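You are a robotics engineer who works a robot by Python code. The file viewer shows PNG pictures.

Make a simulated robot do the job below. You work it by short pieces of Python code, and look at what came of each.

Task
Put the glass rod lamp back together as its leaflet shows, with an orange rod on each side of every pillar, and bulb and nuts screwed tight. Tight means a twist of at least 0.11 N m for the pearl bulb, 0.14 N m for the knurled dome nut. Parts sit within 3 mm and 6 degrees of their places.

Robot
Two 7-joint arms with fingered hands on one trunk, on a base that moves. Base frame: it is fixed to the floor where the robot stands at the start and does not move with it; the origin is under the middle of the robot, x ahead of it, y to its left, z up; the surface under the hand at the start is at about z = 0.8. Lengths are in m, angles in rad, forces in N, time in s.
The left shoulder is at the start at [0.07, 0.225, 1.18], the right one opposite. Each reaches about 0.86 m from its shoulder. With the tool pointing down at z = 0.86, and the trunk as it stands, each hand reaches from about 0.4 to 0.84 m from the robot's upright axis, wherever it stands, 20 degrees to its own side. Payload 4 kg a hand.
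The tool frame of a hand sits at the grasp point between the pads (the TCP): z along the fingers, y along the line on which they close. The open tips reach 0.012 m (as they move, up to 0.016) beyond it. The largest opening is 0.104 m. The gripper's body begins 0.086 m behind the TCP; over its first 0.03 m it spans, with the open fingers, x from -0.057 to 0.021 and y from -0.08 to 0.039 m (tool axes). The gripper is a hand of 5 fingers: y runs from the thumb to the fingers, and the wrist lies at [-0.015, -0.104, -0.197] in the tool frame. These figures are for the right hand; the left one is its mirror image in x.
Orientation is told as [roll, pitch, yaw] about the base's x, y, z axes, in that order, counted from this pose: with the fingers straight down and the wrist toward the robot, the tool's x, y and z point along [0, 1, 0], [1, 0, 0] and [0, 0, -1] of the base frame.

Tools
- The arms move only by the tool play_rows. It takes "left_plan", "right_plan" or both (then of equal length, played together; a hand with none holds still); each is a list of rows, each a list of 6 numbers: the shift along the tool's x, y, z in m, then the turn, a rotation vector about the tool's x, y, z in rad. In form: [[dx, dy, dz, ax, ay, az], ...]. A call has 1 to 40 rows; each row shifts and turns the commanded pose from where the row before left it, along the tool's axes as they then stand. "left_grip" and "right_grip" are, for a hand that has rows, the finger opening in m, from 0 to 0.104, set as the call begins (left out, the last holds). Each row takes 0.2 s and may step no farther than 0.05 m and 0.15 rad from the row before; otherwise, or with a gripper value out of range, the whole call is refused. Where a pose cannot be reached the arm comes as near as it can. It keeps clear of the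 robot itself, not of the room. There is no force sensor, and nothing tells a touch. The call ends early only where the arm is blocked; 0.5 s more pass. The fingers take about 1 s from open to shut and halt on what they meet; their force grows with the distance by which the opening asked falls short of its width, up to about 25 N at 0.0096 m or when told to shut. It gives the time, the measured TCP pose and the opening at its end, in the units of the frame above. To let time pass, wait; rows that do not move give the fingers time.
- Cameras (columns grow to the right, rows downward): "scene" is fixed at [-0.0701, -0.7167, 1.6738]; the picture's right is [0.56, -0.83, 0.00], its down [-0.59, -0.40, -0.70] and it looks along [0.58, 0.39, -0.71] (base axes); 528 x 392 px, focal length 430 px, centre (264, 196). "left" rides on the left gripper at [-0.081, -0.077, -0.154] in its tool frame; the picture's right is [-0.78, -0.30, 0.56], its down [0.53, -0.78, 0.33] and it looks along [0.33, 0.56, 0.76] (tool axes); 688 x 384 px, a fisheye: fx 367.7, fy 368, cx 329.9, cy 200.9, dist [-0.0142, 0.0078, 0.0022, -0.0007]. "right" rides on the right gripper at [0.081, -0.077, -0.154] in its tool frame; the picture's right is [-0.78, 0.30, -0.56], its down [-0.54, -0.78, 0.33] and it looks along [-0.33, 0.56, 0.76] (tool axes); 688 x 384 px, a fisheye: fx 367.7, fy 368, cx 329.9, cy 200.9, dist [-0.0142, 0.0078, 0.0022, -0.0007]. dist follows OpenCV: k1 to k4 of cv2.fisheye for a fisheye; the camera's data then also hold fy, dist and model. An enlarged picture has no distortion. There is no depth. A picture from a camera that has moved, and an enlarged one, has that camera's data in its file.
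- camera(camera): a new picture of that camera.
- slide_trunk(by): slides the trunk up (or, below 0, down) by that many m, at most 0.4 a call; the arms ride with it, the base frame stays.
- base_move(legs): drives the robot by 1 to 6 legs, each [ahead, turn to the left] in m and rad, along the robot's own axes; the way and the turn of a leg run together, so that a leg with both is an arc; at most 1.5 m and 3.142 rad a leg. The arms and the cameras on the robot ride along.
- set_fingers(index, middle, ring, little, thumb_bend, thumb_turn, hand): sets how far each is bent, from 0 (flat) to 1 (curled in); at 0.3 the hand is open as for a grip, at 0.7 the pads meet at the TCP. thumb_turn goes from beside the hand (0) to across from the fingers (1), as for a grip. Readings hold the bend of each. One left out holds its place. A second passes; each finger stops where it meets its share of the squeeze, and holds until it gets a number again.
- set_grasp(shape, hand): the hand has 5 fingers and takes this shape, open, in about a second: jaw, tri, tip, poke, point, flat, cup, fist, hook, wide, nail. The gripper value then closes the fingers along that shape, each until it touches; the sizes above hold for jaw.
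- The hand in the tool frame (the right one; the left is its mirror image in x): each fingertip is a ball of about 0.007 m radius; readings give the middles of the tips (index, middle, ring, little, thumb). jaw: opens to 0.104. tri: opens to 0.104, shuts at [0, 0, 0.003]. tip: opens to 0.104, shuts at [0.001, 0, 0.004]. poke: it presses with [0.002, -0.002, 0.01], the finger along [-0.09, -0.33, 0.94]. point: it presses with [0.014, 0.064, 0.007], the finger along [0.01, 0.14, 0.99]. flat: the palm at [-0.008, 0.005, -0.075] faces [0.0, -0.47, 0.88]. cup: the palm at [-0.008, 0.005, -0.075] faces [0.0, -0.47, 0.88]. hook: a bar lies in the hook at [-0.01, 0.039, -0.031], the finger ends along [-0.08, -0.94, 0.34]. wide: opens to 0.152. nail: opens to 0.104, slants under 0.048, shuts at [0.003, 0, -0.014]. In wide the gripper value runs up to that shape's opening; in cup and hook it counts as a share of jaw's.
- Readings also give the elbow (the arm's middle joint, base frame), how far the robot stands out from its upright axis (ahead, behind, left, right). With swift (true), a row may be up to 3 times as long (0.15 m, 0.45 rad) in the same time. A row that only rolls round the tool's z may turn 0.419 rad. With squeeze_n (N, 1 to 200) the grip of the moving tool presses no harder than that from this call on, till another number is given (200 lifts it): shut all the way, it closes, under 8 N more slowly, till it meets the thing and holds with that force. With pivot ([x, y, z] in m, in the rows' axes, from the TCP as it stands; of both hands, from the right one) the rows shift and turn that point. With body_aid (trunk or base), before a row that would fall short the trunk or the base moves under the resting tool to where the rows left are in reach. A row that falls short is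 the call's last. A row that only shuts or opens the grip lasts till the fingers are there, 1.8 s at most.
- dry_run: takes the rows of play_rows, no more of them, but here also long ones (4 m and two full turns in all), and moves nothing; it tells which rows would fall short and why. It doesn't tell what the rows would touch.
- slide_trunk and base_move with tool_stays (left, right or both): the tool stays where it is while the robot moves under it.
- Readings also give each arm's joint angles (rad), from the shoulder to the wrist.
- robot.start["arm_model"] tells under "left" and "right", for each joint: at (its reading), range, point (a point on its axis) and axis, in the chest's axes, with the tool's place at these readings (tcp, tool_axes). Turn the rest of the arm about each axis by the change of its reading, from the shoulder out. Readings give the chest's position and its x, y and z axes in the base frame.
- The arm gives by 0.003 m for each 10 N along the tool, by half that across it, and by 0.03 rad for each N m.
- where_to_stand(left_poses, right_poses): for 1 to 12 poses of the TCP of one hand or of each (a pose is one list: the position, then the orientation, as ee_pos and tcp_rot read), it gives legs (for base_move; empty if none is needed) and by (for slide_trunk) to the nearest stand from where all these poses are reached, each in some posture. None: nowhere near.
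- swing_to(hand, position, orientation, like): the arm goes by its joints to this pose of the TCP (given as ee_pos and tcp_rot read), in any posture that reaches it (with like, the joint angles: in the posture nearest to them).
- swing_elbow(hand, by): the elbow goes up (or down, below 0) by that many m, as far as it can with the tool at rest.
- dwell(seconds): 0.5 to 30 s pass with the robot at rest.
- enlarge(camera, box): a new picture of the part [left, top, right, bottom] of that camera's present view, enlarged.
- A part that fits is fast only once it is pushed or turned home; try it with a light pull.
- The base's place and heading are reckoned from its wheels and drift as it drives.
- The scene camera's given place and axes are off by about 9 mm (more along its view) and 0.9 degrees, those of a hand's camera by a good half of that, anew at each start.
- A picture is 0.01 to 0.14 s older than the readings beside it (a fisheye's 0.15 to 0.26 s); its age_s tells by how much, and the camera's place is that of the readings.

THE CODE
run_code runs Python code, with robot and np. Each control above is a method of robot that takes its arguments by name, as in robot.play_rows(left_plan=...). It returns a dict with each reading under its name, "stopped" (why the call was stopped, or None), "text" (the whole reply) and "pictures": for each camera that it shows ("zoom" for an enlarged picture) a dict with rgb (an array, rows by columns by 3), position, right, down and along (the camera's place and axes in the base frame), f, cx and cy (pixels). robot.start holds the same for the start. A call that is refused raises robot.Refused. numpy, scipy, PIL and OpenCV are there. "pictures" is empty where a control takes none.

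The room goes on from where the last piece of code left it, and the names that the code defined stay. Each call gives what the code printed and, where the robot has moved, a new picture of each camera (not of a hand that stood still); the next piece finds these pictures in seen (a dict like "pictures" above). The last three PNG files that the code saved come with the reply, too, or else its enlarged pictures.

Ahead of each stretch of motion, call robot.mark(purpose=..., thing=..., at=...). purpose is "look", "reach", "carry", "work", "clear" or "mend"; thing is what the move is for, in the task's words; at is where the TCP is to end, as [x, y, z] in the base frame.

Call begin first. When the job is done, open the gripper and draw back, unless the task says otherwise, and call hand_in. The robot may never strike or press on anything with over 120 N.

Request:
begin()

```text
The code runs in /workdir/runs/start0.
clock: 0.0
left_ee_pos: [0.5068, -0.0531, 1.0689]
left_tcp_rot: [0.001, 0.002, -0.001]
left_gripper_width: 0.1039
left_shape: jaw
left_bend: [0.3, 0.3, 0.3, 0.3, 0.3, 0.97]
left_fingertips: [[-0.0056, 0.0583, 0.003], [0.0106, 0.0589, 0.0046], [0.0278, 0.0596, 0.0002], [0.0423, 0.0575, -0.018], [0.0001, -0.0593, 0.002]]
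left_joint angles: [1.815, 0.202, -1.559, 1.789, -1.97, 1.588, -1.56]
left_elbow: [0.3887, 0.2733, 1.2589]
right_ee_pos: [0.414, -0.3718, 1.037]
right_tcp_rot: [0.001, 0.0, 0.0]
right_gripper_width: 0.1036
right_shape: jaw
right_bend: [0.3, 0.3, 0.3, 0.3, 0.3, 0.97]
right_fingertips: [[0.0061, 0.0578, 0.0022], [-0.0105, 0.0589, 0.0045], [-0.0277, 0.0596, 0.0003], [-0.0428, 0.0571, -0.0193], [-0.0007, -0.0593, 0.0027]]
right_joint angles: [0.113, 2.349, -0.37, 2.314, 1.508, -0.4, 0.86]
right_elbow: [0.0633, -0.4624, 1.4074]
trunk travel left (down, up): [-0.675, 0.265]
robot x, y, heading: [0.0033, 0.0035, -0.0]
stands out: [0.582, 0.27, 0.322, 0.542]
chest position: [0.0005, 0.0007, 1.1801]
chest axes: [[1.0, 0.0, -0.0002], [0.0, 1.0, 0.0002], [0.0002, -0.0002, 1.0]]
at 0 s; pictures: scene, right, left
```

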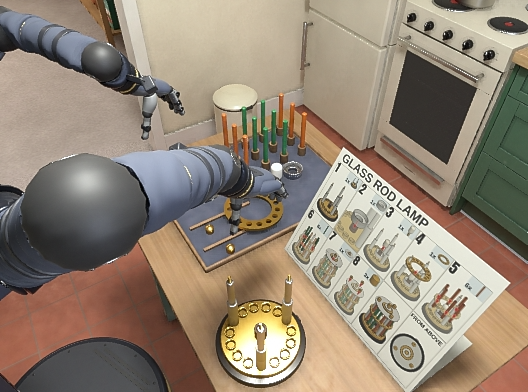

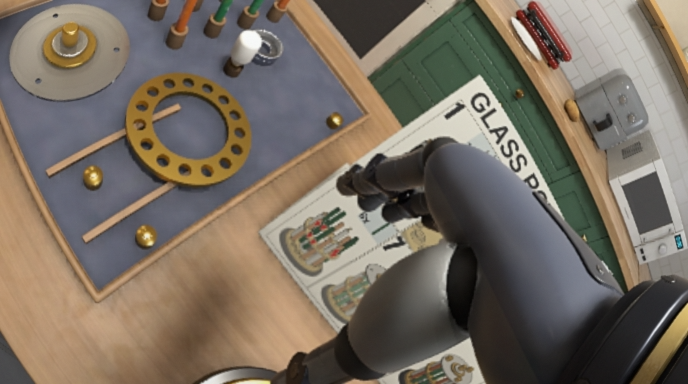

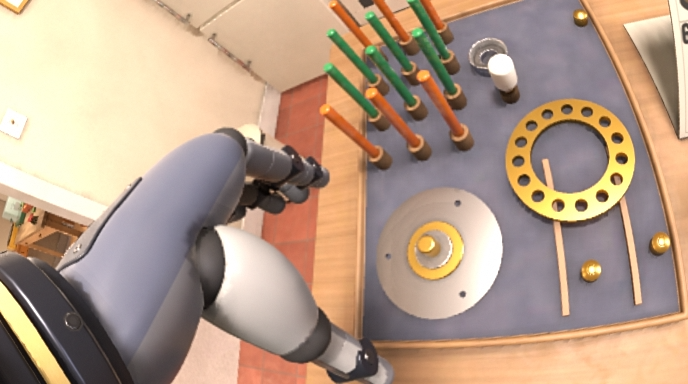

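```python
import json
print(robot.start.keys())
print(robot.start["arm_model"])
for k,p in robot.start["pictures"].items():
    print(k,{a:b for a,b in p.items() if a!='rgb'})
from PIL import Image
def save(p,name):
    Image.fromarray(p['rgb'] if isinstance(p,dict) else p).save(name)
r=robot.enlarge(camera="scene",box=[280,140,510,392])
z=r['pictures']['zoom'];print(z['rgb'].shape,{a:b for a,b in z.items() if a!='rgb'})
save(z,'leaf.png')
```

```text
dict_keys(['stopped', 'text', 'clock', 'left_ee_pos', 'left_tcp_rot', 'left_gripper_width', 'left_shape', 'left_bend', 'left_fingertips', 'left_joint angles', 'left_elbow', 'right_ee_pos', 'right_tcp_rot', 'right_gripper_width', 'right_shape', 'right_bend', 'right_fingertips', 'right_joint angles', 'right_elbow', 'trunk travel left (down, up)', 'robot x, y, heading', 'stands out', 'chest position', 'chest axes', 'pictures', 'arm_model'])
{'left': {'at': [1.81479, 0.20263, -1.55893, 1.78826, -1.9703, 1.58773, -1.5612], 'range': [[-1.15192, 2.96706], [-0.40143, 2.56563], [-2.56563, 2.56563], [0.03491, 2.51327], [-2.86234, 2.86234], [-2.00713, 2.00713], [-3.00197, 3.00197]], 'point': [[0.0698, 0.1552, 0.0001], [0.0698, 0.2252, 0.0], [0.1639, 0.2451, 0.0235], [0.3873, 0.272, 0.0794], [0.405, 0.1725, 0.085], [0.4014, -0.0382, 0.0867], [0.4345, -0.0382, 0.0428]], 'axis': [[0.0, -1.0, 0.0002], [-0.2417, 0.0001, 0.9704], [-0.9505, -0.2012, -0.2367], [0.244, -0.0118, -0.9697], [0.0172, 0.9998, -0.0078], [0.7983, -0.009, 0.6021], [-0.6022, -0.0003, 0.7984]], 'slides': [False, False, False, False, False, False, False], 'tcp': [0.5059, -0.0532, -0.1105], 'tool_axes': [[-0.0007, 1.0, -0.0001], [1.0, 0.0007, 0.0004], [0.0004, -0.0001, -1.0]]}, 'right': {'at': [0.11345, 2.34974, -0.36966, 2.315, 1.50709, -0.39933, 0.85992], 'range': [[-1.15192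, 2.96706], [-0.40143, 2.56563], [-2.56563, 2.56563], [0.03491, 2.51327], [-2.86234, 2.86234], [-2.00713, 2.00713], [-3.00197, 3.00197]], 'point': [[0.0698, -0.1548, 0.0001], [0.0698, -0.2248, 0.0001], [0.0619, -0.2953, 0.0692], [0.0627, -0.4647, 0.2275], [0.1495, -0.4493, 0.1779], [0.309, -0.3871, 0.055], [0.3421, -0.387, 0.011]], 'axis': [[0.0, -1.0, 0.0002], [-0.9936, 0.0, -0.1133], [-0.0796, -0.7116, 0.6981], [0.2838, 0.6551, 0.7002], [0.7568, 0.2953, -0.5831], [0.6056, -0.6523, 0.4557], [0.6017, 0.0007, -0.7987]], 'slides': [False, False, False, False, False, False, False], 'tcp': [0.4135, -0.3719, -0.1423], 'tool_axes': [[-0.0006, 1.0, 0.0005], [1.0, 0.0006, -0.0001], [-0.0001, 0.0005, -1.0]]}}
scene {'position': array([-0.0701, -0.7167,  1.6738]), 'right': array([ 0.562 , -0.8271,  0.    ]), 'down': array([-0.5903, -0.401 , -0.7005]), 'along': array([ 0.5795,  0.3937, -0.7136]), 'f': 430.3, 'cx': 264.0, 'cy': 196.0, 'age_s': 0.111}
right {'position': array([ 0.3387, -0.2915,  1.1914]), 'right': array([ 0.2973, -0.7766,  0.5556]), 'down': array([-0.7769, -0.535 , -0.3321]), 'along': array([ 0.5551, -0.3328, -0.7623]), 'f': 367.7, 'cx': 329.9, 'cy': 200.9, 'fy': 368.0, 'dist': array([-0.0142,  0.0078,  0.0022, -0.0007]), 'model': 'fisheye', 'age_s': 0.196}
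left {'position': array([ 0.4294, -0.1345,  1.2208]), 'right': array([-0.295 , -0.7764, -0.5568]), 'down': array([-0.7765,  0.5344, -0.3338]), 'along': array([ 0.5567,  0.3339, -0.7606]), 'f': 367.7, 'cx': 329.9, 'cy': 200.9, 'fy': 368.0, 'dist': array([-0.0142,  0.0078,  0.0022, -0.0007]), 'model': 'fisheye', 'age_s': 0.185}
(392, 528, 3) {'position': array([-0.0701, -0.7167,  1.6738]), 'right': array([ 0.562 , -0.8271,  0.    ]), 'down': array([-0.5903, -0.401 , -0.7005]), 'along': array([ 0.5795,  0.3937, -0.7136]), 'f': 669.4, 'cx': 117.3, 'cy': 87.1, 'age_s': 0.111}
at 0 s; pictures: leaf.png
```

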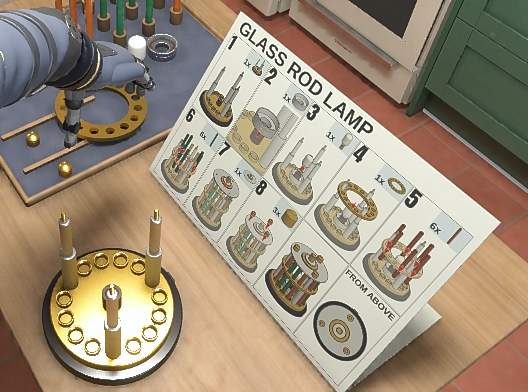

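```python
def zoom(cam,box,name=None):
    r=robot.enlarge(camera=cam,box=box)
    z=r['pictures']['zoom']
    if name: save(z,name)
    return z
z1=zoom('scene',[305,160,395,230],'a.png')
z2=zoom('scene',[345,190,435,260],'b.png')
z3=zoom('scene',[385,220,485,310],'c.png')
print(z1['rgb'].shape,z1['f'])
```

```text
(392, 528, 3) 2409.7
at 0 s; pictures: a.png, b.png, c.png
```

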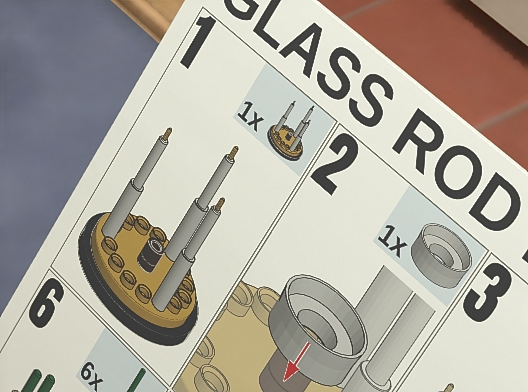

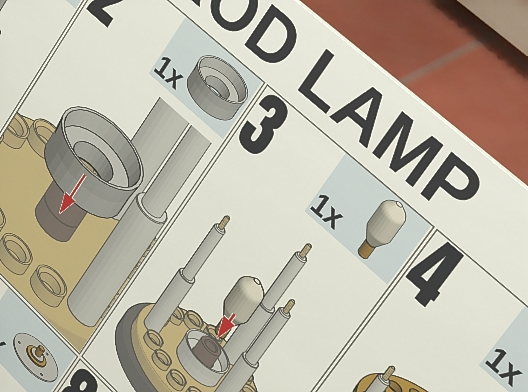

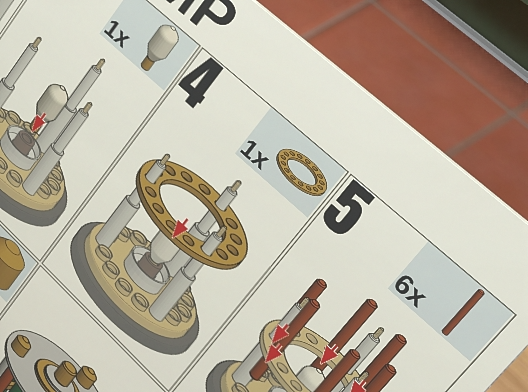

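```python
import cv2
def mosaic(cam,box,scale=6):
    # returns image of box in ideal original px coordinates * scale (scene only, pinhole)
    l,t,r,b=box
    W,H=int((r-l)*scale),int((b-t)*scale)
    out=np.zeros((H,W,3),np.uint8)
    bw,bh=528//scale,392//scale
    p0=robot.start['pictures'][cam]
    for x in range(l,r,bw-4):
        for y in range(t,b,bh-4):
            x0=min(x,528-bw); y0=min(y,392-bh)
            z=zoom(cam,[x0,y0,x0+bw,y0+bh])
            s=z['f']/p0['f']
            # out px -> orig -> zoom
            M=np.array([[s/scale,0,(l-p0['cx'])*s+z['cx']],[0,s/scale,(t-p0['cy'])*s+z['cy']]])
            w=cv2.warpAffine(z['rgb'],M,(W,H),flags=cv2.INTER_LINEAR|cv2.WARP_INVERSE_MAP)
            m=cv2.warpAffine(np.ones(z['rgb'].shape[:2],np.uint8)*255,M,(W,H),flags=cv2.INTER_LINEAR|cv2.WARP_INVERSE_MAP)==255
            out[m]=w[m]
    return out
mo=mosaic('scene',[280,140,516,392])
src=(np.array([[343,148],[507,283],[403,392+5],[284,251]],np.float32)-[280,140])*6
dst=np.array([[20,20],[1780,20],[1780,1180],[20,1180]],np.float32)
Hm=cv2.getPerspectiveTransform(src.astype(np.float32),dst)
re=cv2.warpPerspective(mo,Hm,(1800,1200),flags=cv2.INTER_CUBIC)
save(re,'leaf.png')
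```

```text
at 0 s; pictures: leaf.png
```

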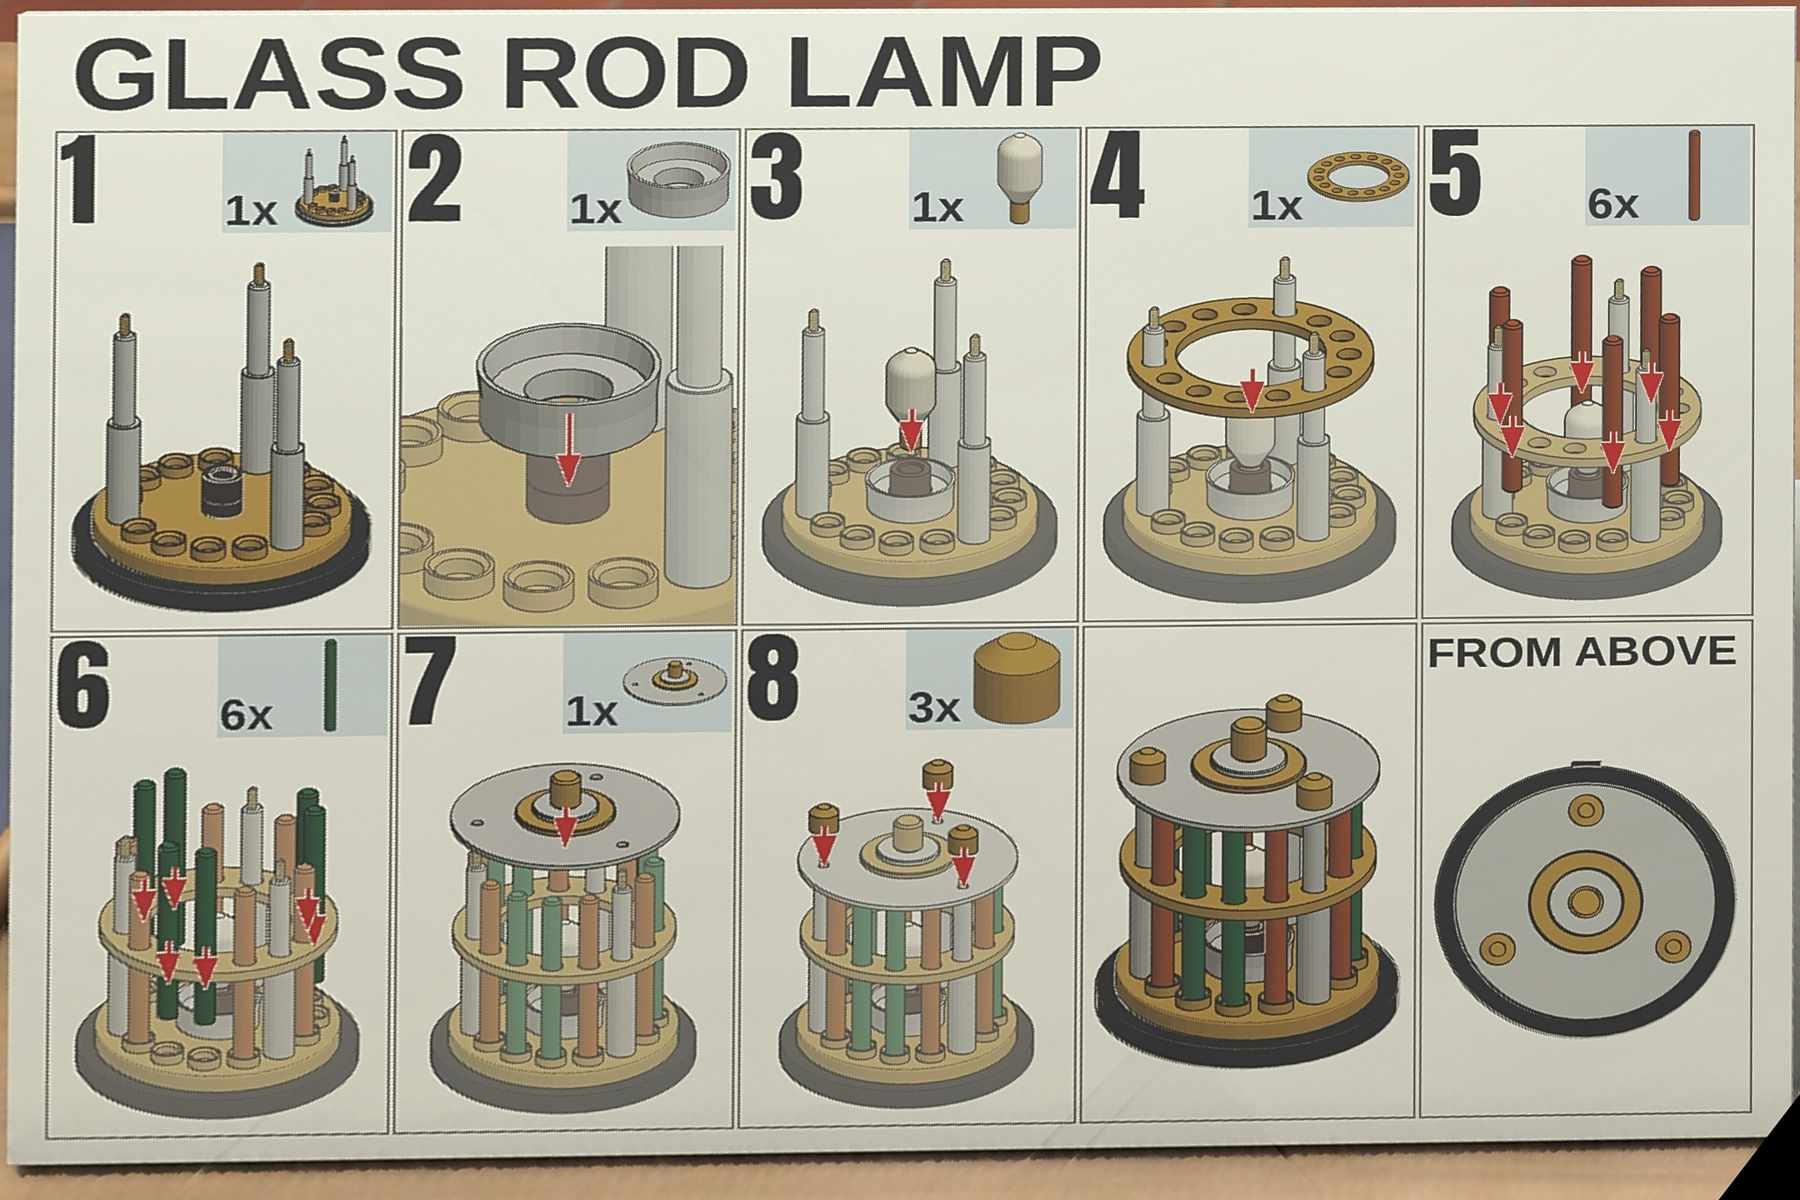

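```python
m1=mosaic('scene',[200,260,330,392]); save(m1,'a.png')
m2=mosaic('scene',[160,80,340,285]); save(m2,'b.png')
```

```text
at 0 s; pictures: a.png, b.png
```

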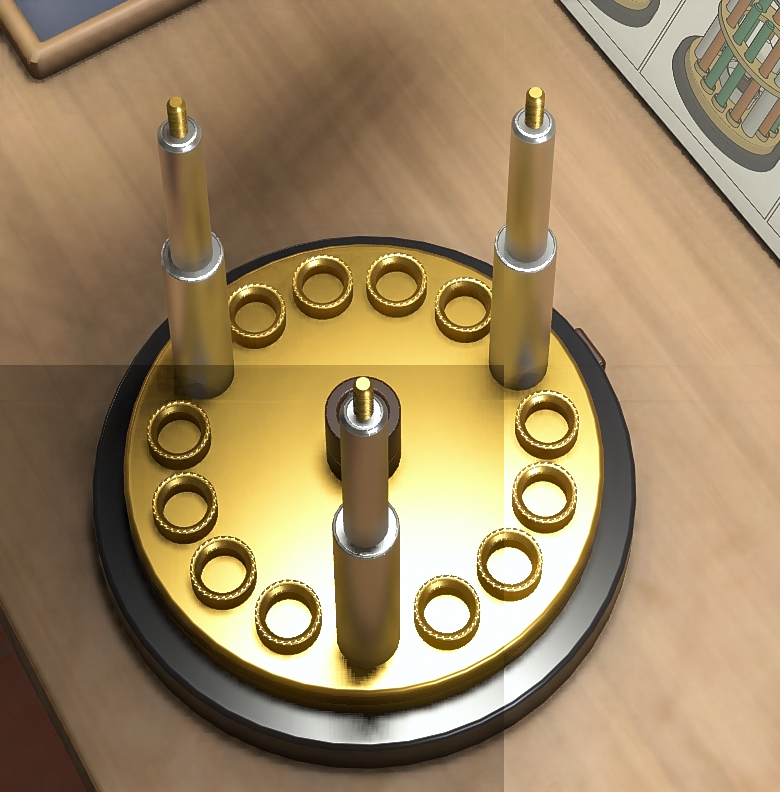

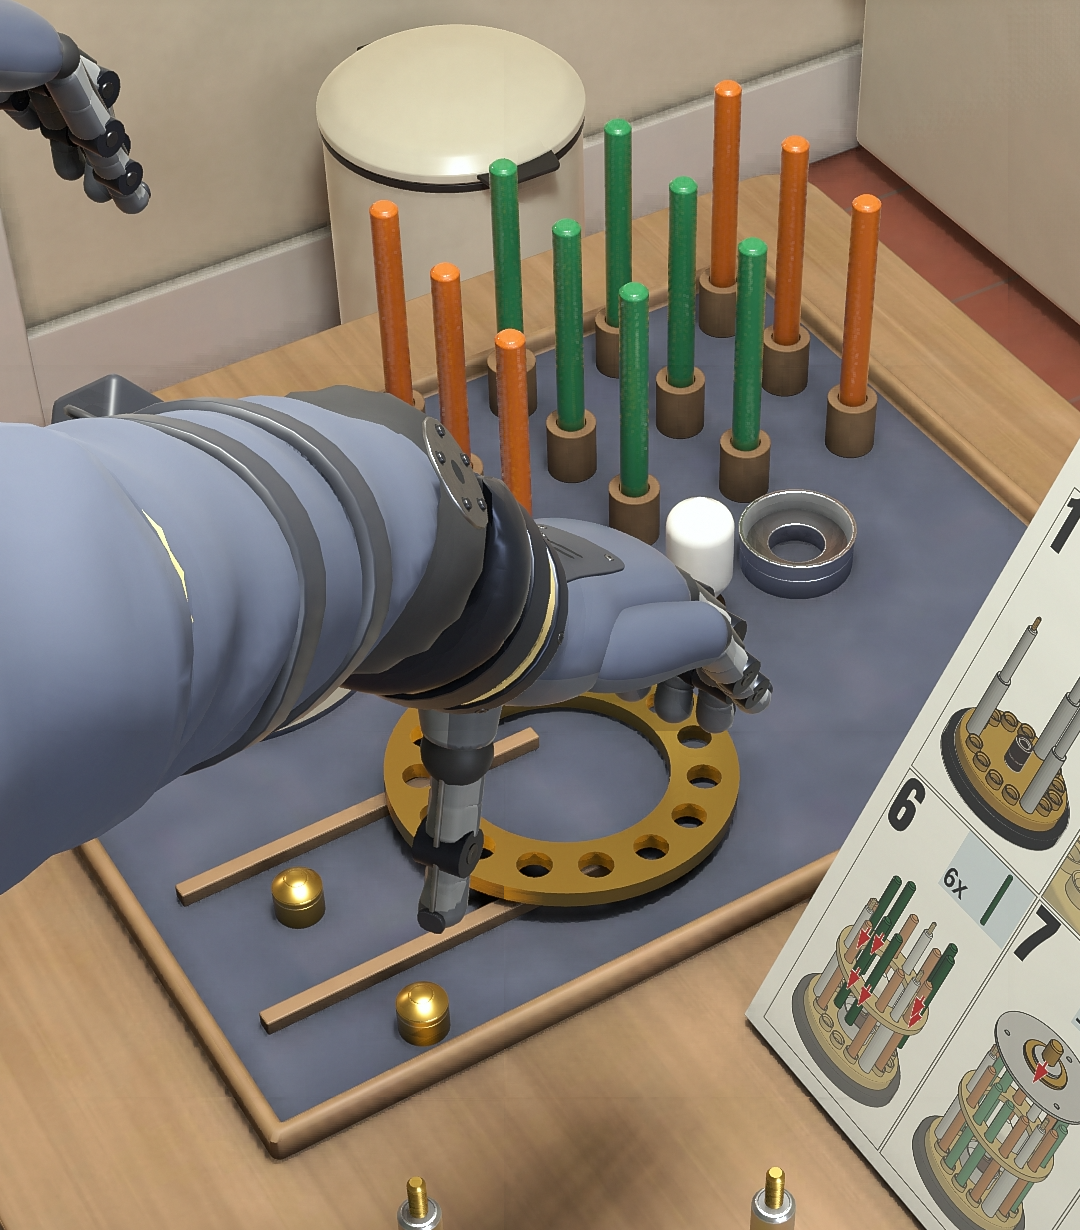

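```python
zl=zoom('left',[360,0,688,340],'a.png'); print({a:b for a,b in zl.items() if a!='rgb'},zl['rgb'].shape)
zr=zoom('right',[0,0,380,300],'b.png'); print({a:b for a,b in zr.items() if a!='rgb'},zr['rgb'].shape)
zl2=zoom('left',[310,0,530,180],'c.png')
```

```text
{'position': array([ 0.4294, -0.1345,  1.2208]), 'right': array([-0.295 , -0.7764, -0.5568]), 'down': array([-0.7765,  0.5344, -0.3338]), 'along': array([ 0.5567,  0.3339, -0.7606]), 'f': 400.3, 'cx': -33.0, 'cy': 419.9, 'age_s': 0.185} (688, 688, 3)
{'position': array([ 0.3387, -0.2915,  1.1914]), 'right': array([ 0.2973, -0.7766,  0.5556]), 'down': array([-0.7769, -0.535 , -0.3321]), 'along': array([ 0.5551, -0.3328, -0.7623]), 'f': 414.9, 'cx': 624.3, 'cy': 451.9, 'age_s': 0.196} (688, 688, 3)
at 0 s; pictures: a.png, b.png, c.png
```

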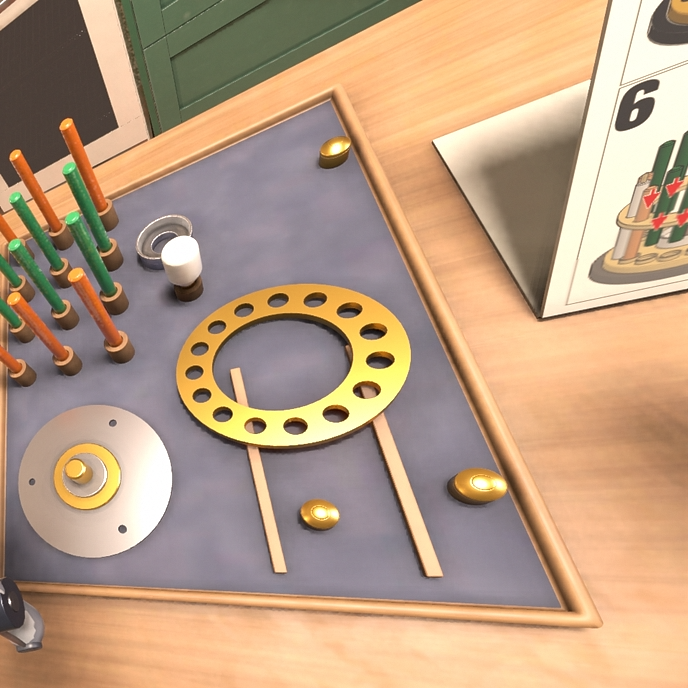

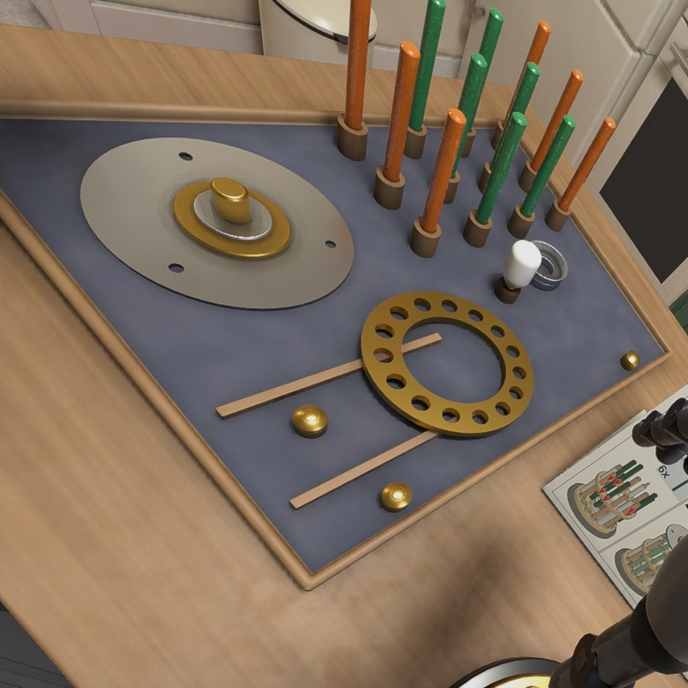

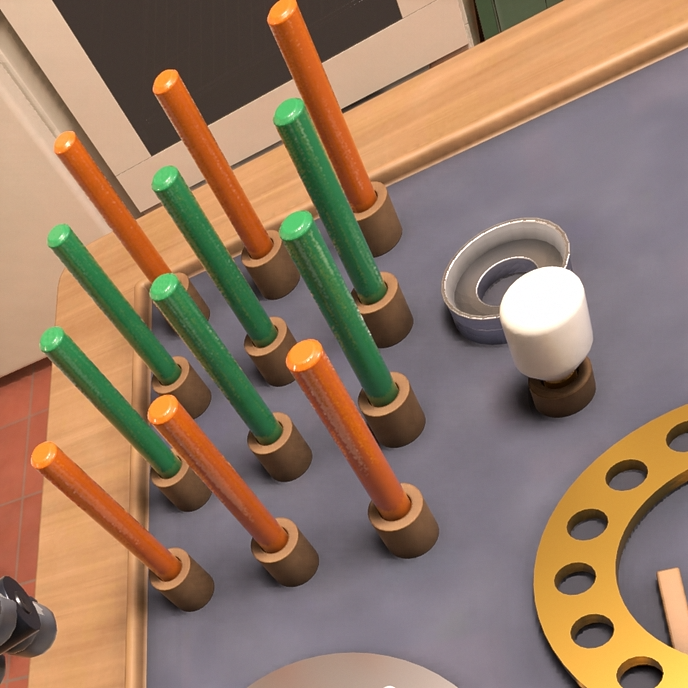

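```python
lib = r'''
import numpy as np, cv2
from PIL import Image
from scipy.spatial.transform import Rotation as Rot
from scipy.optimize import least_squares
np.set_printoptions(precision=4,suppress=True,linewidth=160)
R0=np.array([[0,1,0],[1,0,0],[0,0,-1.]]).T
def rpy2R(rpy): return Rot.from_euler('xyz',rpy).as_matrix()@R0
def R2rpy(R): return Rot.from_matrix(R@R0.T).as_euler('xyz')
def camR(p):
    M=np.stack([p['right'],p['down'],p['along']],1).astype(float)
    u,s,vt=np.linalg.svd(M); return u@vt
def proj(p,X):
    X=np.atleast_2d(np.asarray(X,float))
    c=(X-p['position'])@camR(p)
    if p.get('model')=='fisheye':
        r=np.hypot(c[:,0],c[:,1]); th=np.arctan2(r,c[:,2]); k=p['dist']
        td=th*(1+k[0]*th**2+k[1]*th**4+k[2]*th**6+k[3]*th**8)
        s=td/np.maximum(r,1e-12)
        return np.stack([p['f']*c[:,0]*s+p['cx'],p['fy']*c[:,1]*s+p['cy']],1)
    return np.stack([p['f']*c[:,0]/c[:,2]+p['cx'],p.get('fy',p['f'])*c[:,1]/c[:,2]+p['cy']],1)
def raycam(p,uv):
    uv=np.atleast_2d(np.asarray(uv,float))
    x=(uv[:,0]-p['cx'])/p['f']; y=(uv[:,1]-p['cy'])/p.get('fy',p['f'])
    if p.get('model')=='fisheye':
        td=np.hypot(x,y); th=td.copy(); k=p['dist']
        for _ in range(12): th=td/(1+k[0]*th**2+k[1]*th**4+k[2]*th**6+k[3]*th**8)
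        s=np.sin(th)/np.maximum(td,1e-12)
        d=np.stack([x*s,y*s,np.cos(th)],1)
    else: d=np.stack([x,y,np.ones_like(x)],1)
    return d/np.linalg.norm(d,axis=1,keepdims=True)
def ray(p,uv): return raycam(p,uv)@camR(p).T
def onz(p,uv,z):
    d=ray(p,uv); t=(z-p['position'][2])/d[:,2]
    return p['position']+d*t[:,None]
def tri(obs):
    A=np.zeros((3,3));b=np.zeros(3);L=[]
    for p,uv in obs:
        d=ray(p,uv)[0];M=np.eye(3)-np.outer(d,d);A+=M;b+=M@p['position'];L.append((M,p['position']))
    X=np.linalg.solve(A,b)
    return X,np.array([np.linalg.norm(M@(X-o)) for M,o in L])
def save(p,name):
    Image.fromarray(p['rgb'] if isinstance(p,dict) else p).save(name)
'''
open('lib.py','w').write(lib); exec(lib)
S=robot.start['pictures']['scene']
def mo_cam(box,scale=6):
    p=dict(S); p['f']=S['f']*scale; p['cx']=(S['cx']-box[0])*scale; p['cy']=(S['cy']-box[1])*scale; return p
M1=mo_cam([200,260]); M2=mo_cam([160,80])
pts={
'o00':[(M2,(384,208)),(zl2,(46,454))],
'o01':[(M2,(445,271)),(zl2,(163,409)),(zr,(408,48))],
'o02':[(M2,(510,338)),(zl2,(305,355)),(zr,(456,116))],
'g10':[(M2,(503,167)),(zl2,(52,338))],
'g12':[(M2,(634,291)),(zl2,(296,225)),(zr,(518,117))],
'o30':[(M2,(728,88)),(zl2,(65,141)),(zr,(544,25))],
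'o32':[(M2,(866,203)),(zl2,(282,10)),(zr,(610,121))],
'nutA':[(M2,(297,880)),(zl,(320,513)),(zr,(309,417))],
'nutB':[(M2,(422,995)),(zl,(484,484)),(zr,(398,494))],
'nutC':[(zl,(338,147)),(zr,(632,358))],
'bat1':[(M2,(180,889)),(zl,(280,572)),(zr,(219,411))],
'bat1e':[(M2,(535,732)),(zl,(236,369)),(zr,(439,335))],
'bat2':[(M2,(264,1016)),(zl,(434,575)),(zr,(293,503))],
'knob':[(zl,(75,468)),(zr,(229,187))],
'ch1':[(zl,(32,482)),(zr,(186,156))],
'ch2':[(zl,(113,423)),(zr,(331,244))],
'ch3':[(zl,(122,529)),(zr,(176,268))],
'tray':[(M2,(277,1140)),(zl,(597,620)),(zr,(309,584))],
}
for k,o in pts.items():
    X,e=tri(o);print(k,X,e)
for k,uv in dict(p1=(176,102),p2=(535,92),p3=(362,383)).items():
    print(k,onz(M1,uv,0.96))
print(onz(M1,(364,465),0.83))
```

```text
o00 [ 0.6985 -0.0609  0.9787] [0.0031 0.0031]
o01 [ 0.6864 -0.1087  0.9707] [0.0054 0.0036 0.0041]
o02 [ 0.6677 -0.1589  0.9669] [0.0059 0.0039 0.004 ]
g10 [ 0.7606 -0.083   0.9737] [0.0019 0.0019]
g12 [ 0.7259 -0.1842  0.9665] [0.0042 0.0029 0.0032]
o30 [ 0.8834 -0.1334  0.9685] [0.0016 0.0021 0.0035]
o32 [ 0.8437 -0.2363  0.9653] [0.0024 0.0024 0.0034]
nutA [ 0.459  -0.1968  0.8249] [0.0104 0.007  0.0045]
nutB [ 0.4384 -0.2797  0.8263] [0.0099 0.0062 0.0045]
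nutC [ 0.7297 -0.4117  0.8325] [0.0004 0.0004]
bat1 [ 0.4348 -0.1503  0.8112] [0.011  0.0073 0.0058]
bat1e [ 0.5914 -0.2254  0.822 ] [0.0095 0.005  0.0047]
bat2 [ 0.4014 -0.2253  0.8113] [0.0107 0.0076 0.005 ]
knob [ 0.5739 -0.063   0.8615] [0.0006 0.0006]
ch1 [ 0.598  -0.0082  0.8288] [0.0001 0.0001]
ch2 [ 0.6109 -0.112   0.8249] [0. 0.]
ch3 [ 0.5142 -0.0676  0.8245] [0.0011 0.0011]
tray [ 0.3577 -0.2684  0.8093] [0.0109 0.0087 0.0058]
p1 [[ 0.2871 -0.3918  0.96  ]]
p2 [[ 0.3563 -0.4868  0.96  ]]
p3 [[ 0.2391 -0.4986  0.96  ]]
[[ 0.2705 -0.4769  0.83  ]]
at 0 s; pictures: none, as the robot has not moved
```

```python
full=mosaic('scene',[0,0,528,392],scale=3); F3=mo_cam([0,0],3); F3['rgb']=full
save(full,'a.png')
def ortho(p,z,xr,yr,res=0.001,grid=0.1):
    xs=np.arange(xr[1],xr[0],-res); ys=np.arange(yr[1],yr[0],-res)
    Y,X=np.meshgrid(ys,xs)
    uv=proj(p,np.stack([X.ravel(),Y.ravel(),np.full(X.size,z)],1)).astype(np.float32).reshape(X.shape+(2,))
    im=cv2.remap(p['rgb'],uv[...,0],uv[...,1],cv2.INTER_LINEAR)
    if grid:
        for x in np.arange(np.ceil(xr[0]/grid)*grid,xr[1],grid):
            r=int(round((xr[1]-x)/res)); cv2.line(im,(0,r),(im.shape[1],r),(255,255,0),1); cv2.putText(im,'%.2f'%x,(2,r-2),0,0.5,(255,0,0),1)
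        for y in np.arange(np.ceil(yr[0]/grid)*grid,yr[1],grid):
            c=int(round((yr[1]-y)/res)); cv2.line(im,(c,0),(c,im.shape[0]),(255,255,0),1); cv2.putText(im,'%.2f'%y,(c+2,14),0,0.5,(255,0,0),1)
    return im
save(ortho(F3,0.8,(-0.1,1.1),(-1.0,0.3)),'b.png')
print(onz(S,[(137,237),(205,392),(290,110)],0.8))
print(proj(S,[(0,0,0.3),(0,0,0)]))
print(onz(S,[(167,392),(90,338),(20,392)],0.45))
```

```text
[[ 0.33   -0.0453  0.8   ]
 [ 0.1275 -0.4422  0.8   ]
 [ 1.0441 -0.071   0.8   ]]
[[ 81.2627 405.2199]
 [107.0482 435.3029]]
[[ 0.1478 -0.2457  0.45  ]
 [ 0.1338  0.0551  0.45  ]
 [-0.0797  0.0892  0.45  ]]
at 0 s; pictures: a.png, b.png
```

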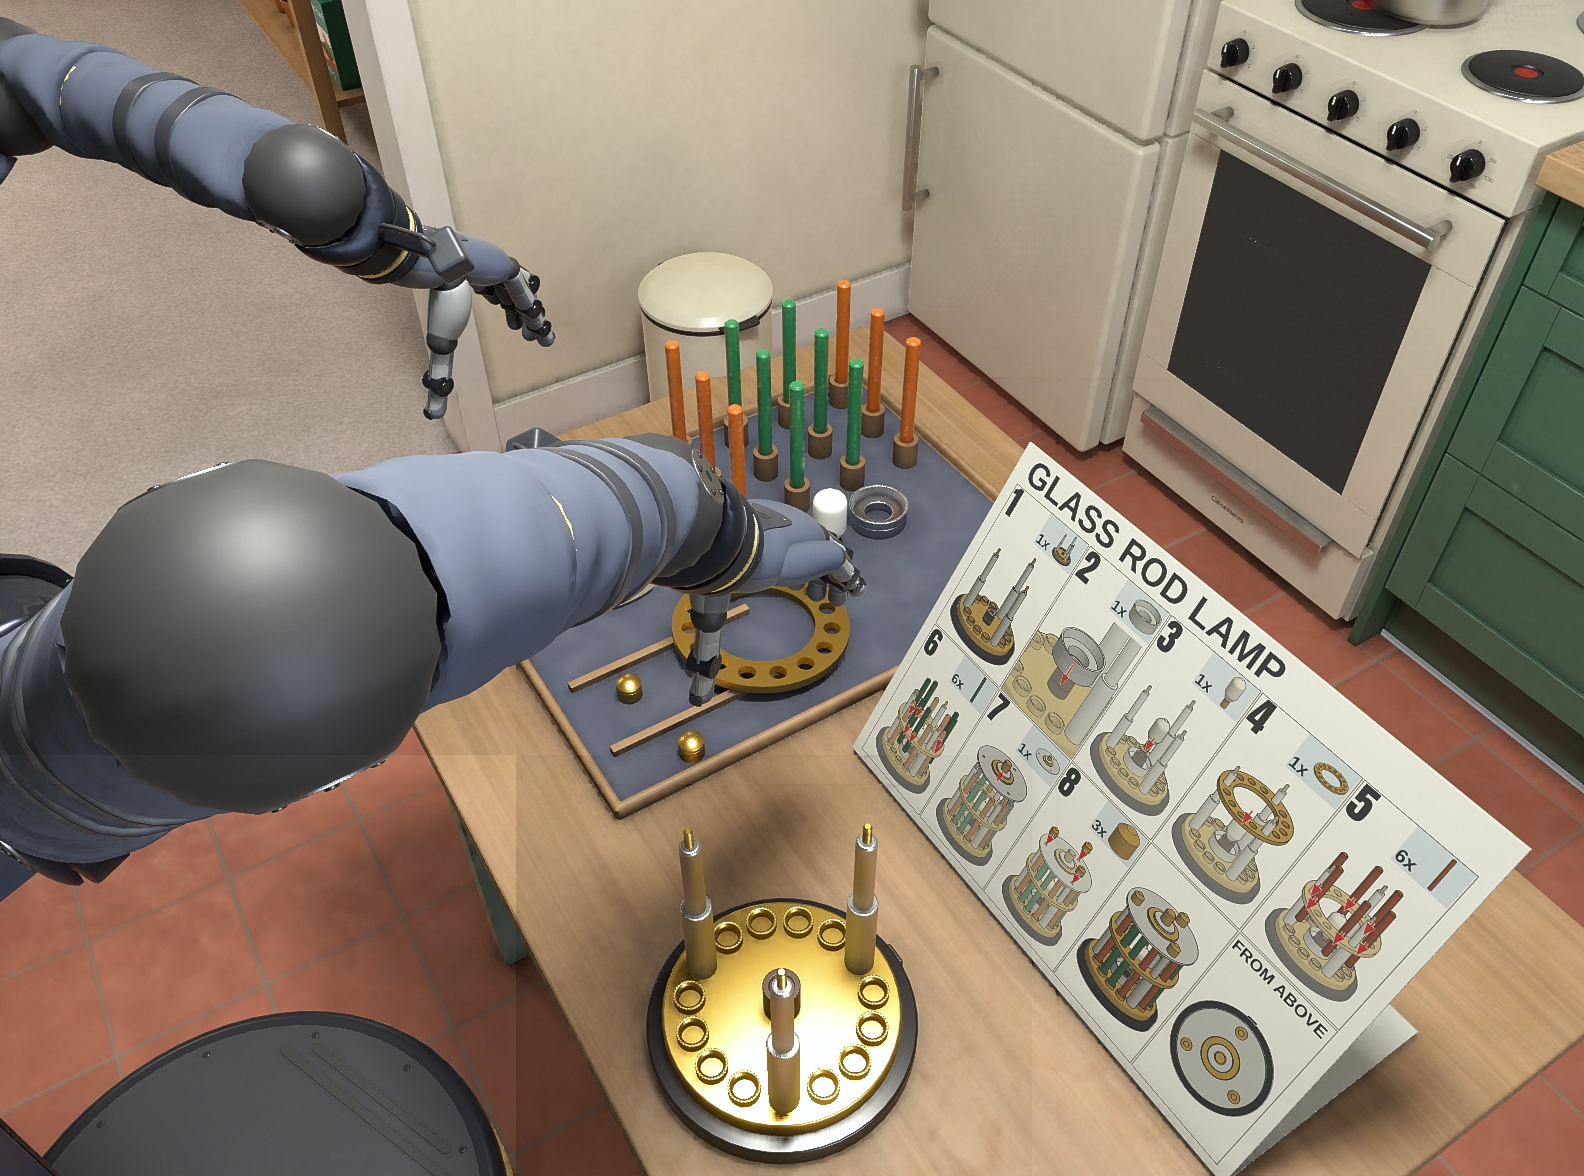

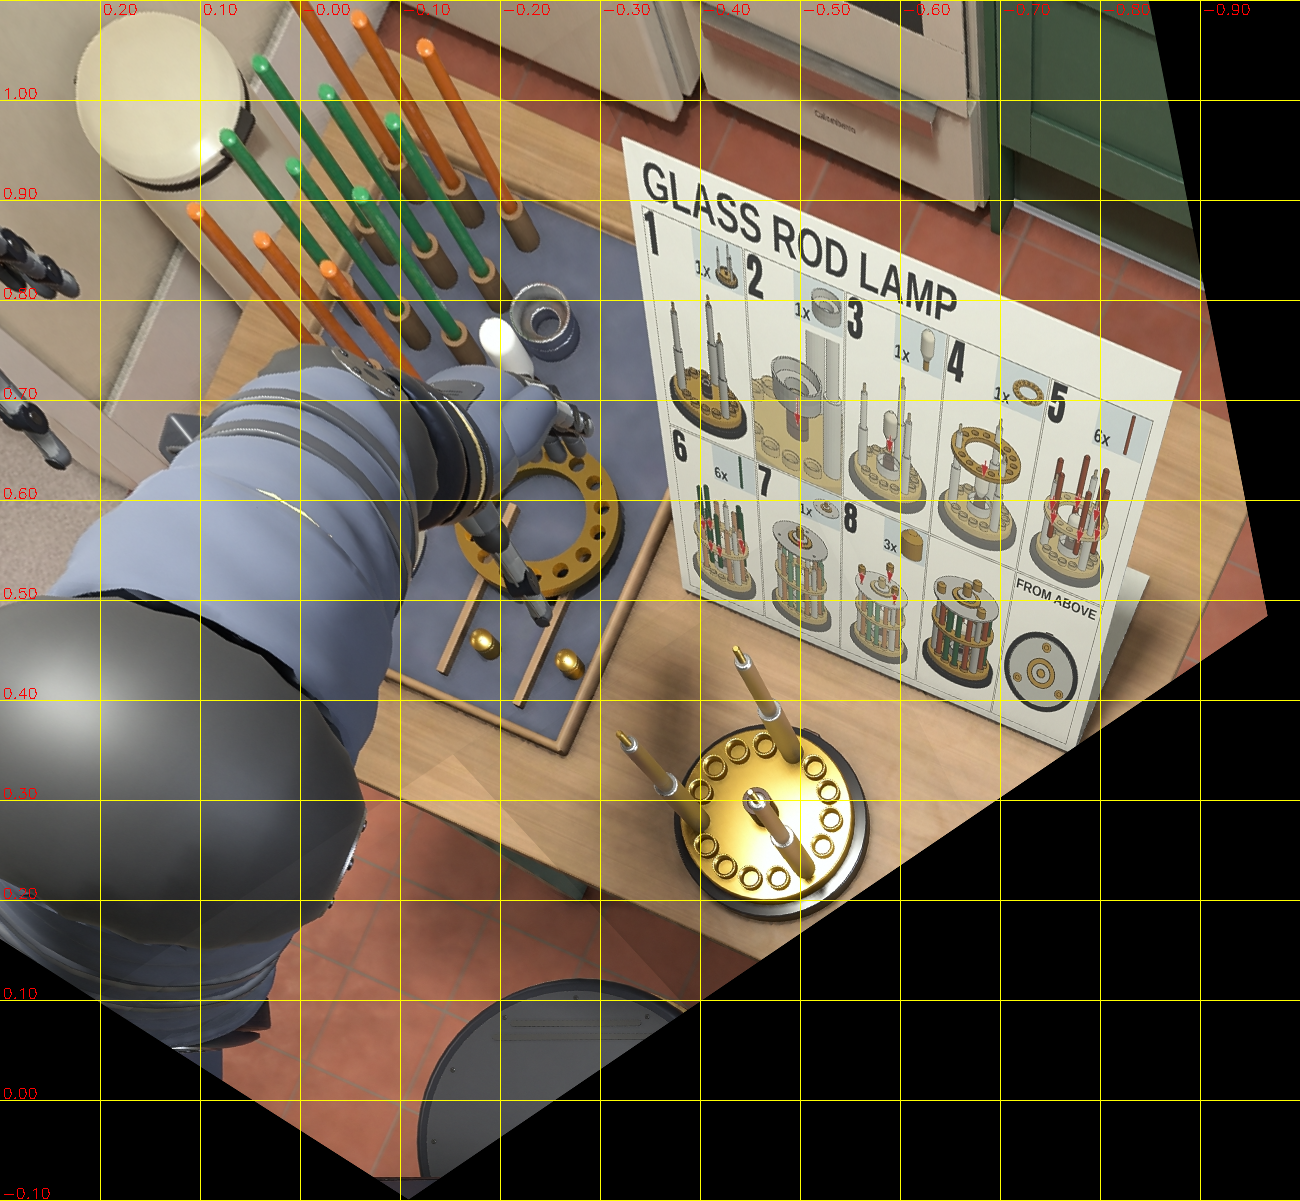

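```python
import time, os
print(os.cpu_count())
print([m for m in dir(robot) if not m.startswith('_')])
save(mosaic('scene',[95,60,200,150]),'a.png')
zoom('right',[250,100,688,384],'b.png')
print(robot.where_to_stand(right_poses=[[0.883,-0.133,0.96,0,0,0],[0.883,-0.133,1.02,0,0,0],[0.28,-0.47,0.86,0,0,-0.5],[0.28,-0.47,1.12,0,0,-0.5]]))
```

```text
2
['Refused', 'start']
{'stopped': None, 'text': 'legs: [[0.15, 0.0], [0.0, 0.262]]\nby: 0.0', 'legs': [[0.15, 0.0], [0.0, 0.262]], 'by': 0.0, 'pictures': {}}
at 0 s; pictures: scene, a.png, b.png
```

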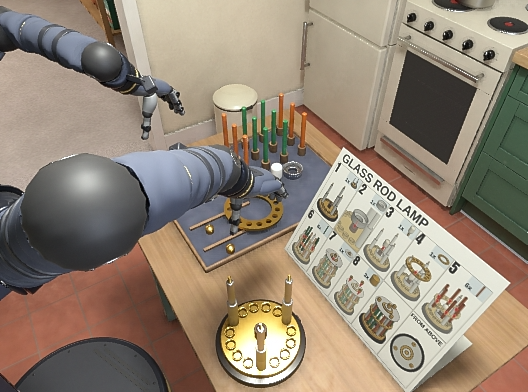

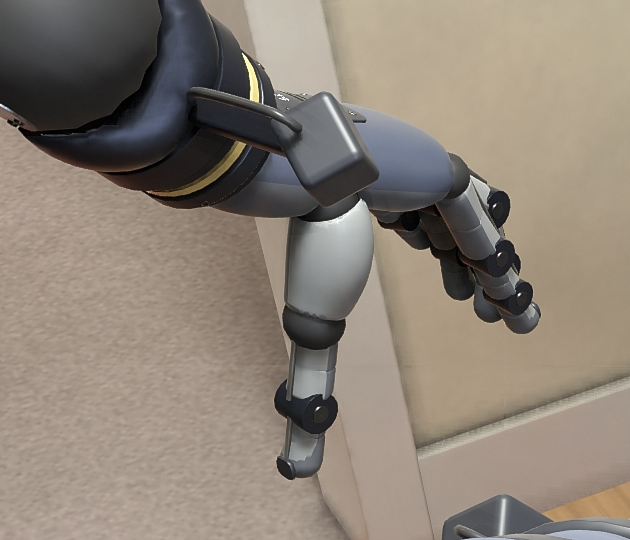

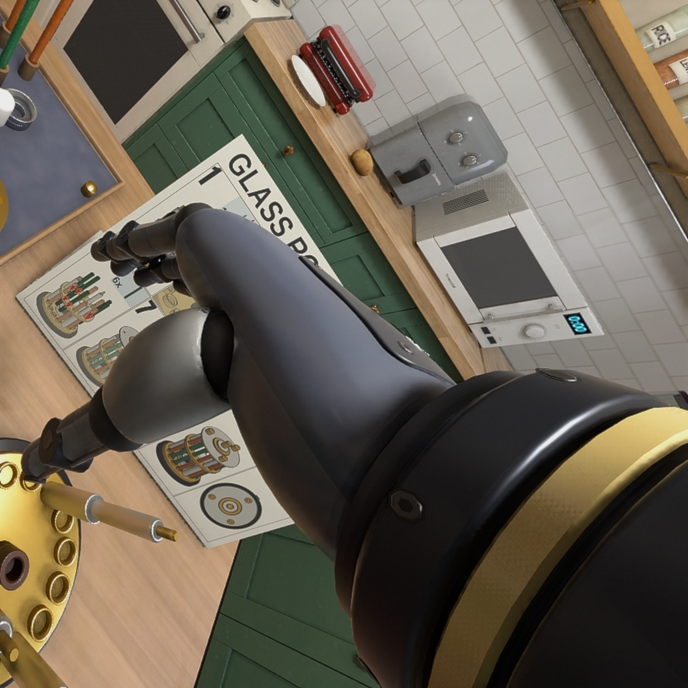

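```python
lib2=r'''
import pickle
SHOTS={}
def zoomraw(cam,box):
    z=dict(robot.enlarge(camera=cam,box=[int(round(b)) for b in box])['pictures']['zoom'])
    z['cx']-=0.5; z['cy']-=0.5; z['cam']=cam
    return z
def cur(cam):
    p=dict(robot.camera(camera=cam)['pictures'][cam]); p['cx']-=0.5; p['cy']-=0.5; p['cam']=cam; return p
def boxfor(p,X,rad):
    X=np.asarray(X,float); d=X-p['position']; D=np.linalg.norm(d); d/=D
    a=np.cross(d,[0.1,0.2,1.]);a/=np.linalg.norm(a);b=np.cross(d,a)
    t=np.linspace(0,2*np.pi,24)
    uv=proj(p,X+rad*(np.cos(t)[:,None]*a+np.sin(t)[:,None]*b))
    H,W=p['rgb'].shape[:2]
    l,tp=uv.min(0); r,bt=uv.max(0)
    return [max(0,l),max(0,tp),min(W,r),min(H,bt)]
def virt(p,X,rad,size=700,up=(0,0,1)):
    X=np.asarray(X,float); d=X-p['position']; D=np.linalg.norm(d); d/=D
    r=np.cross(d,up); r/=np.linalg.norm(r); dn=np.cross(d,r)
    v=dict(position=p['position'],right=r,down=dn,along=d,f=size/2/(rad/D),cx=size/2,cy=size/2)
    U,V=np.meshgrid(np.arange(size),np.arange(size))
    P=p['position']+ray(v,np.stack([U.ravel(),V.ravel()],1))
    uv=proj(p,P).astype(np.float32).reshape(size,size,2)
    v['rgb']=cv2.remap(p['rgb'],uv[...,0],uv[...,1],cv2.INTER_CUBIC)
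    return v
def look(cam,X,rad,p=None):
    p=p or cur(cam)
    return zoomraw(cam,boxfor(p,X,rad))
def hstack(ims):
    ims=[i['rgb'] if isinstance(i,dict) else i for i in ims]
    H=max(i.shape[0] for i in ims)
    return np.hstack([np.pad(i,((0,H-i.shape[0]),(0,4),(0,0))) for i in ims])
def vstack(ims):
    W=max(i.shape[1] for i in ims)
    return np.vstack([np.pad(i,((0,4),(0,W-i.shape[1]),(0,0))) for i in ims])
'''
open('lib2.py','w').write(lib2); exec(lib2)
C0={c:cur(c) for c in ['scene','left','right']}
for c in C0: print(c,C0[c]['position'],C0[c]['along'],C0[c]['cx'])
T0={}
targets=dict(ring=((0.575,-0.255,0.82),0.095),cap=((0.574,-0.063,0.825),0.09),rodsN=((0.71,-0.12,0.95),0.09),rodsF=((0.84,-0.175,0.95),0.09),
 holdN=((0.71,-0.12,0.84),0.09),holdF=((0.84,-0.175,0.84),0.09),bulb=((0.72,-0.25,0.84),0.075),nuts=((0.44,-0.22,0.82),0.09),nutC=((0.73,-0.41,0.82),0.06))
for c in C0:
    for k,(X,r) in targets.items():
        b=boxfor(C0[c],X,r)
        if b[2]-b[0]>20 and b[3]-b[1]>20:
            try: T0[c,k]=zoomraw(c,b)
            except Exception as e: print(c,k,b,e)
T0['scene','lampB']=look('scene',(0.28,-0.47,0.84),0.075)
T0['scene','lampT']=look('scene',(0.29,-0.46,0.95),0.075)
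print([(k,round(v['f'])) for k,v in T0.items()])
save(hstack([virt(T0[c,'ring'],*targets['ring']) for c in C0]),'a.png')
save(hstack([virt(T0[c,'bulb'],*targets['bulb']) for c in C0]),'b.png')
save(hstack([virt(T0[c,'cap'],*targets['cap']) for c in ['left','right']]),'c.png')
```

```text
scene [-0.0701 -0.7167  1.6738] [ 0.5795  0.3937 -0.7136] 263.5
left [ 0.4294 -0.1345  1.2208] [ 0.5567  0.3339 -0.7606] 329.4
right [ 0.3387 -0.2915  1.1914] [ 0.5551 -0.3328 -0.7623] 329.4
[(('scene', 'ring'), 2410), (('scene', 'cap'), 2677), (('scene', 'rodsN'), 2595), (('scene', 'rodsF'), 2677), (('scene', 'holdN'), 2765), (('scene', 'holdF'), 2859), (('scene', 'bulb'), 3244), (('scene', 'nuts'), 2410), (('scene', 'nutC'), 3923), (('left', 'ring'), 874), (('left', 'cap'), 1414), (('left', 'rodsN'), 1256), (('left', 'rodsF'), 1584), (('left', 'holdN'), 1592), (('left', 'holdF'), 1674), (('left', 'bulb'), 1474), (('left', 'nuts'), 649), (('left', 'nutC'), 1368), (('right', 'ring'), 1236), (('right', 'cap'), 758), (('right', 'holdN'), 1328), (('right', 'holdF'), 1885), (('right', 'bulb'), 1799), (('right', 'nuts'), 900), (('right', 'nutC'), 2566), (('scene', 'lampB'), 2249), (('scene', 'lampT'), 2108)]
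at 0 s; pictures: c.png
```

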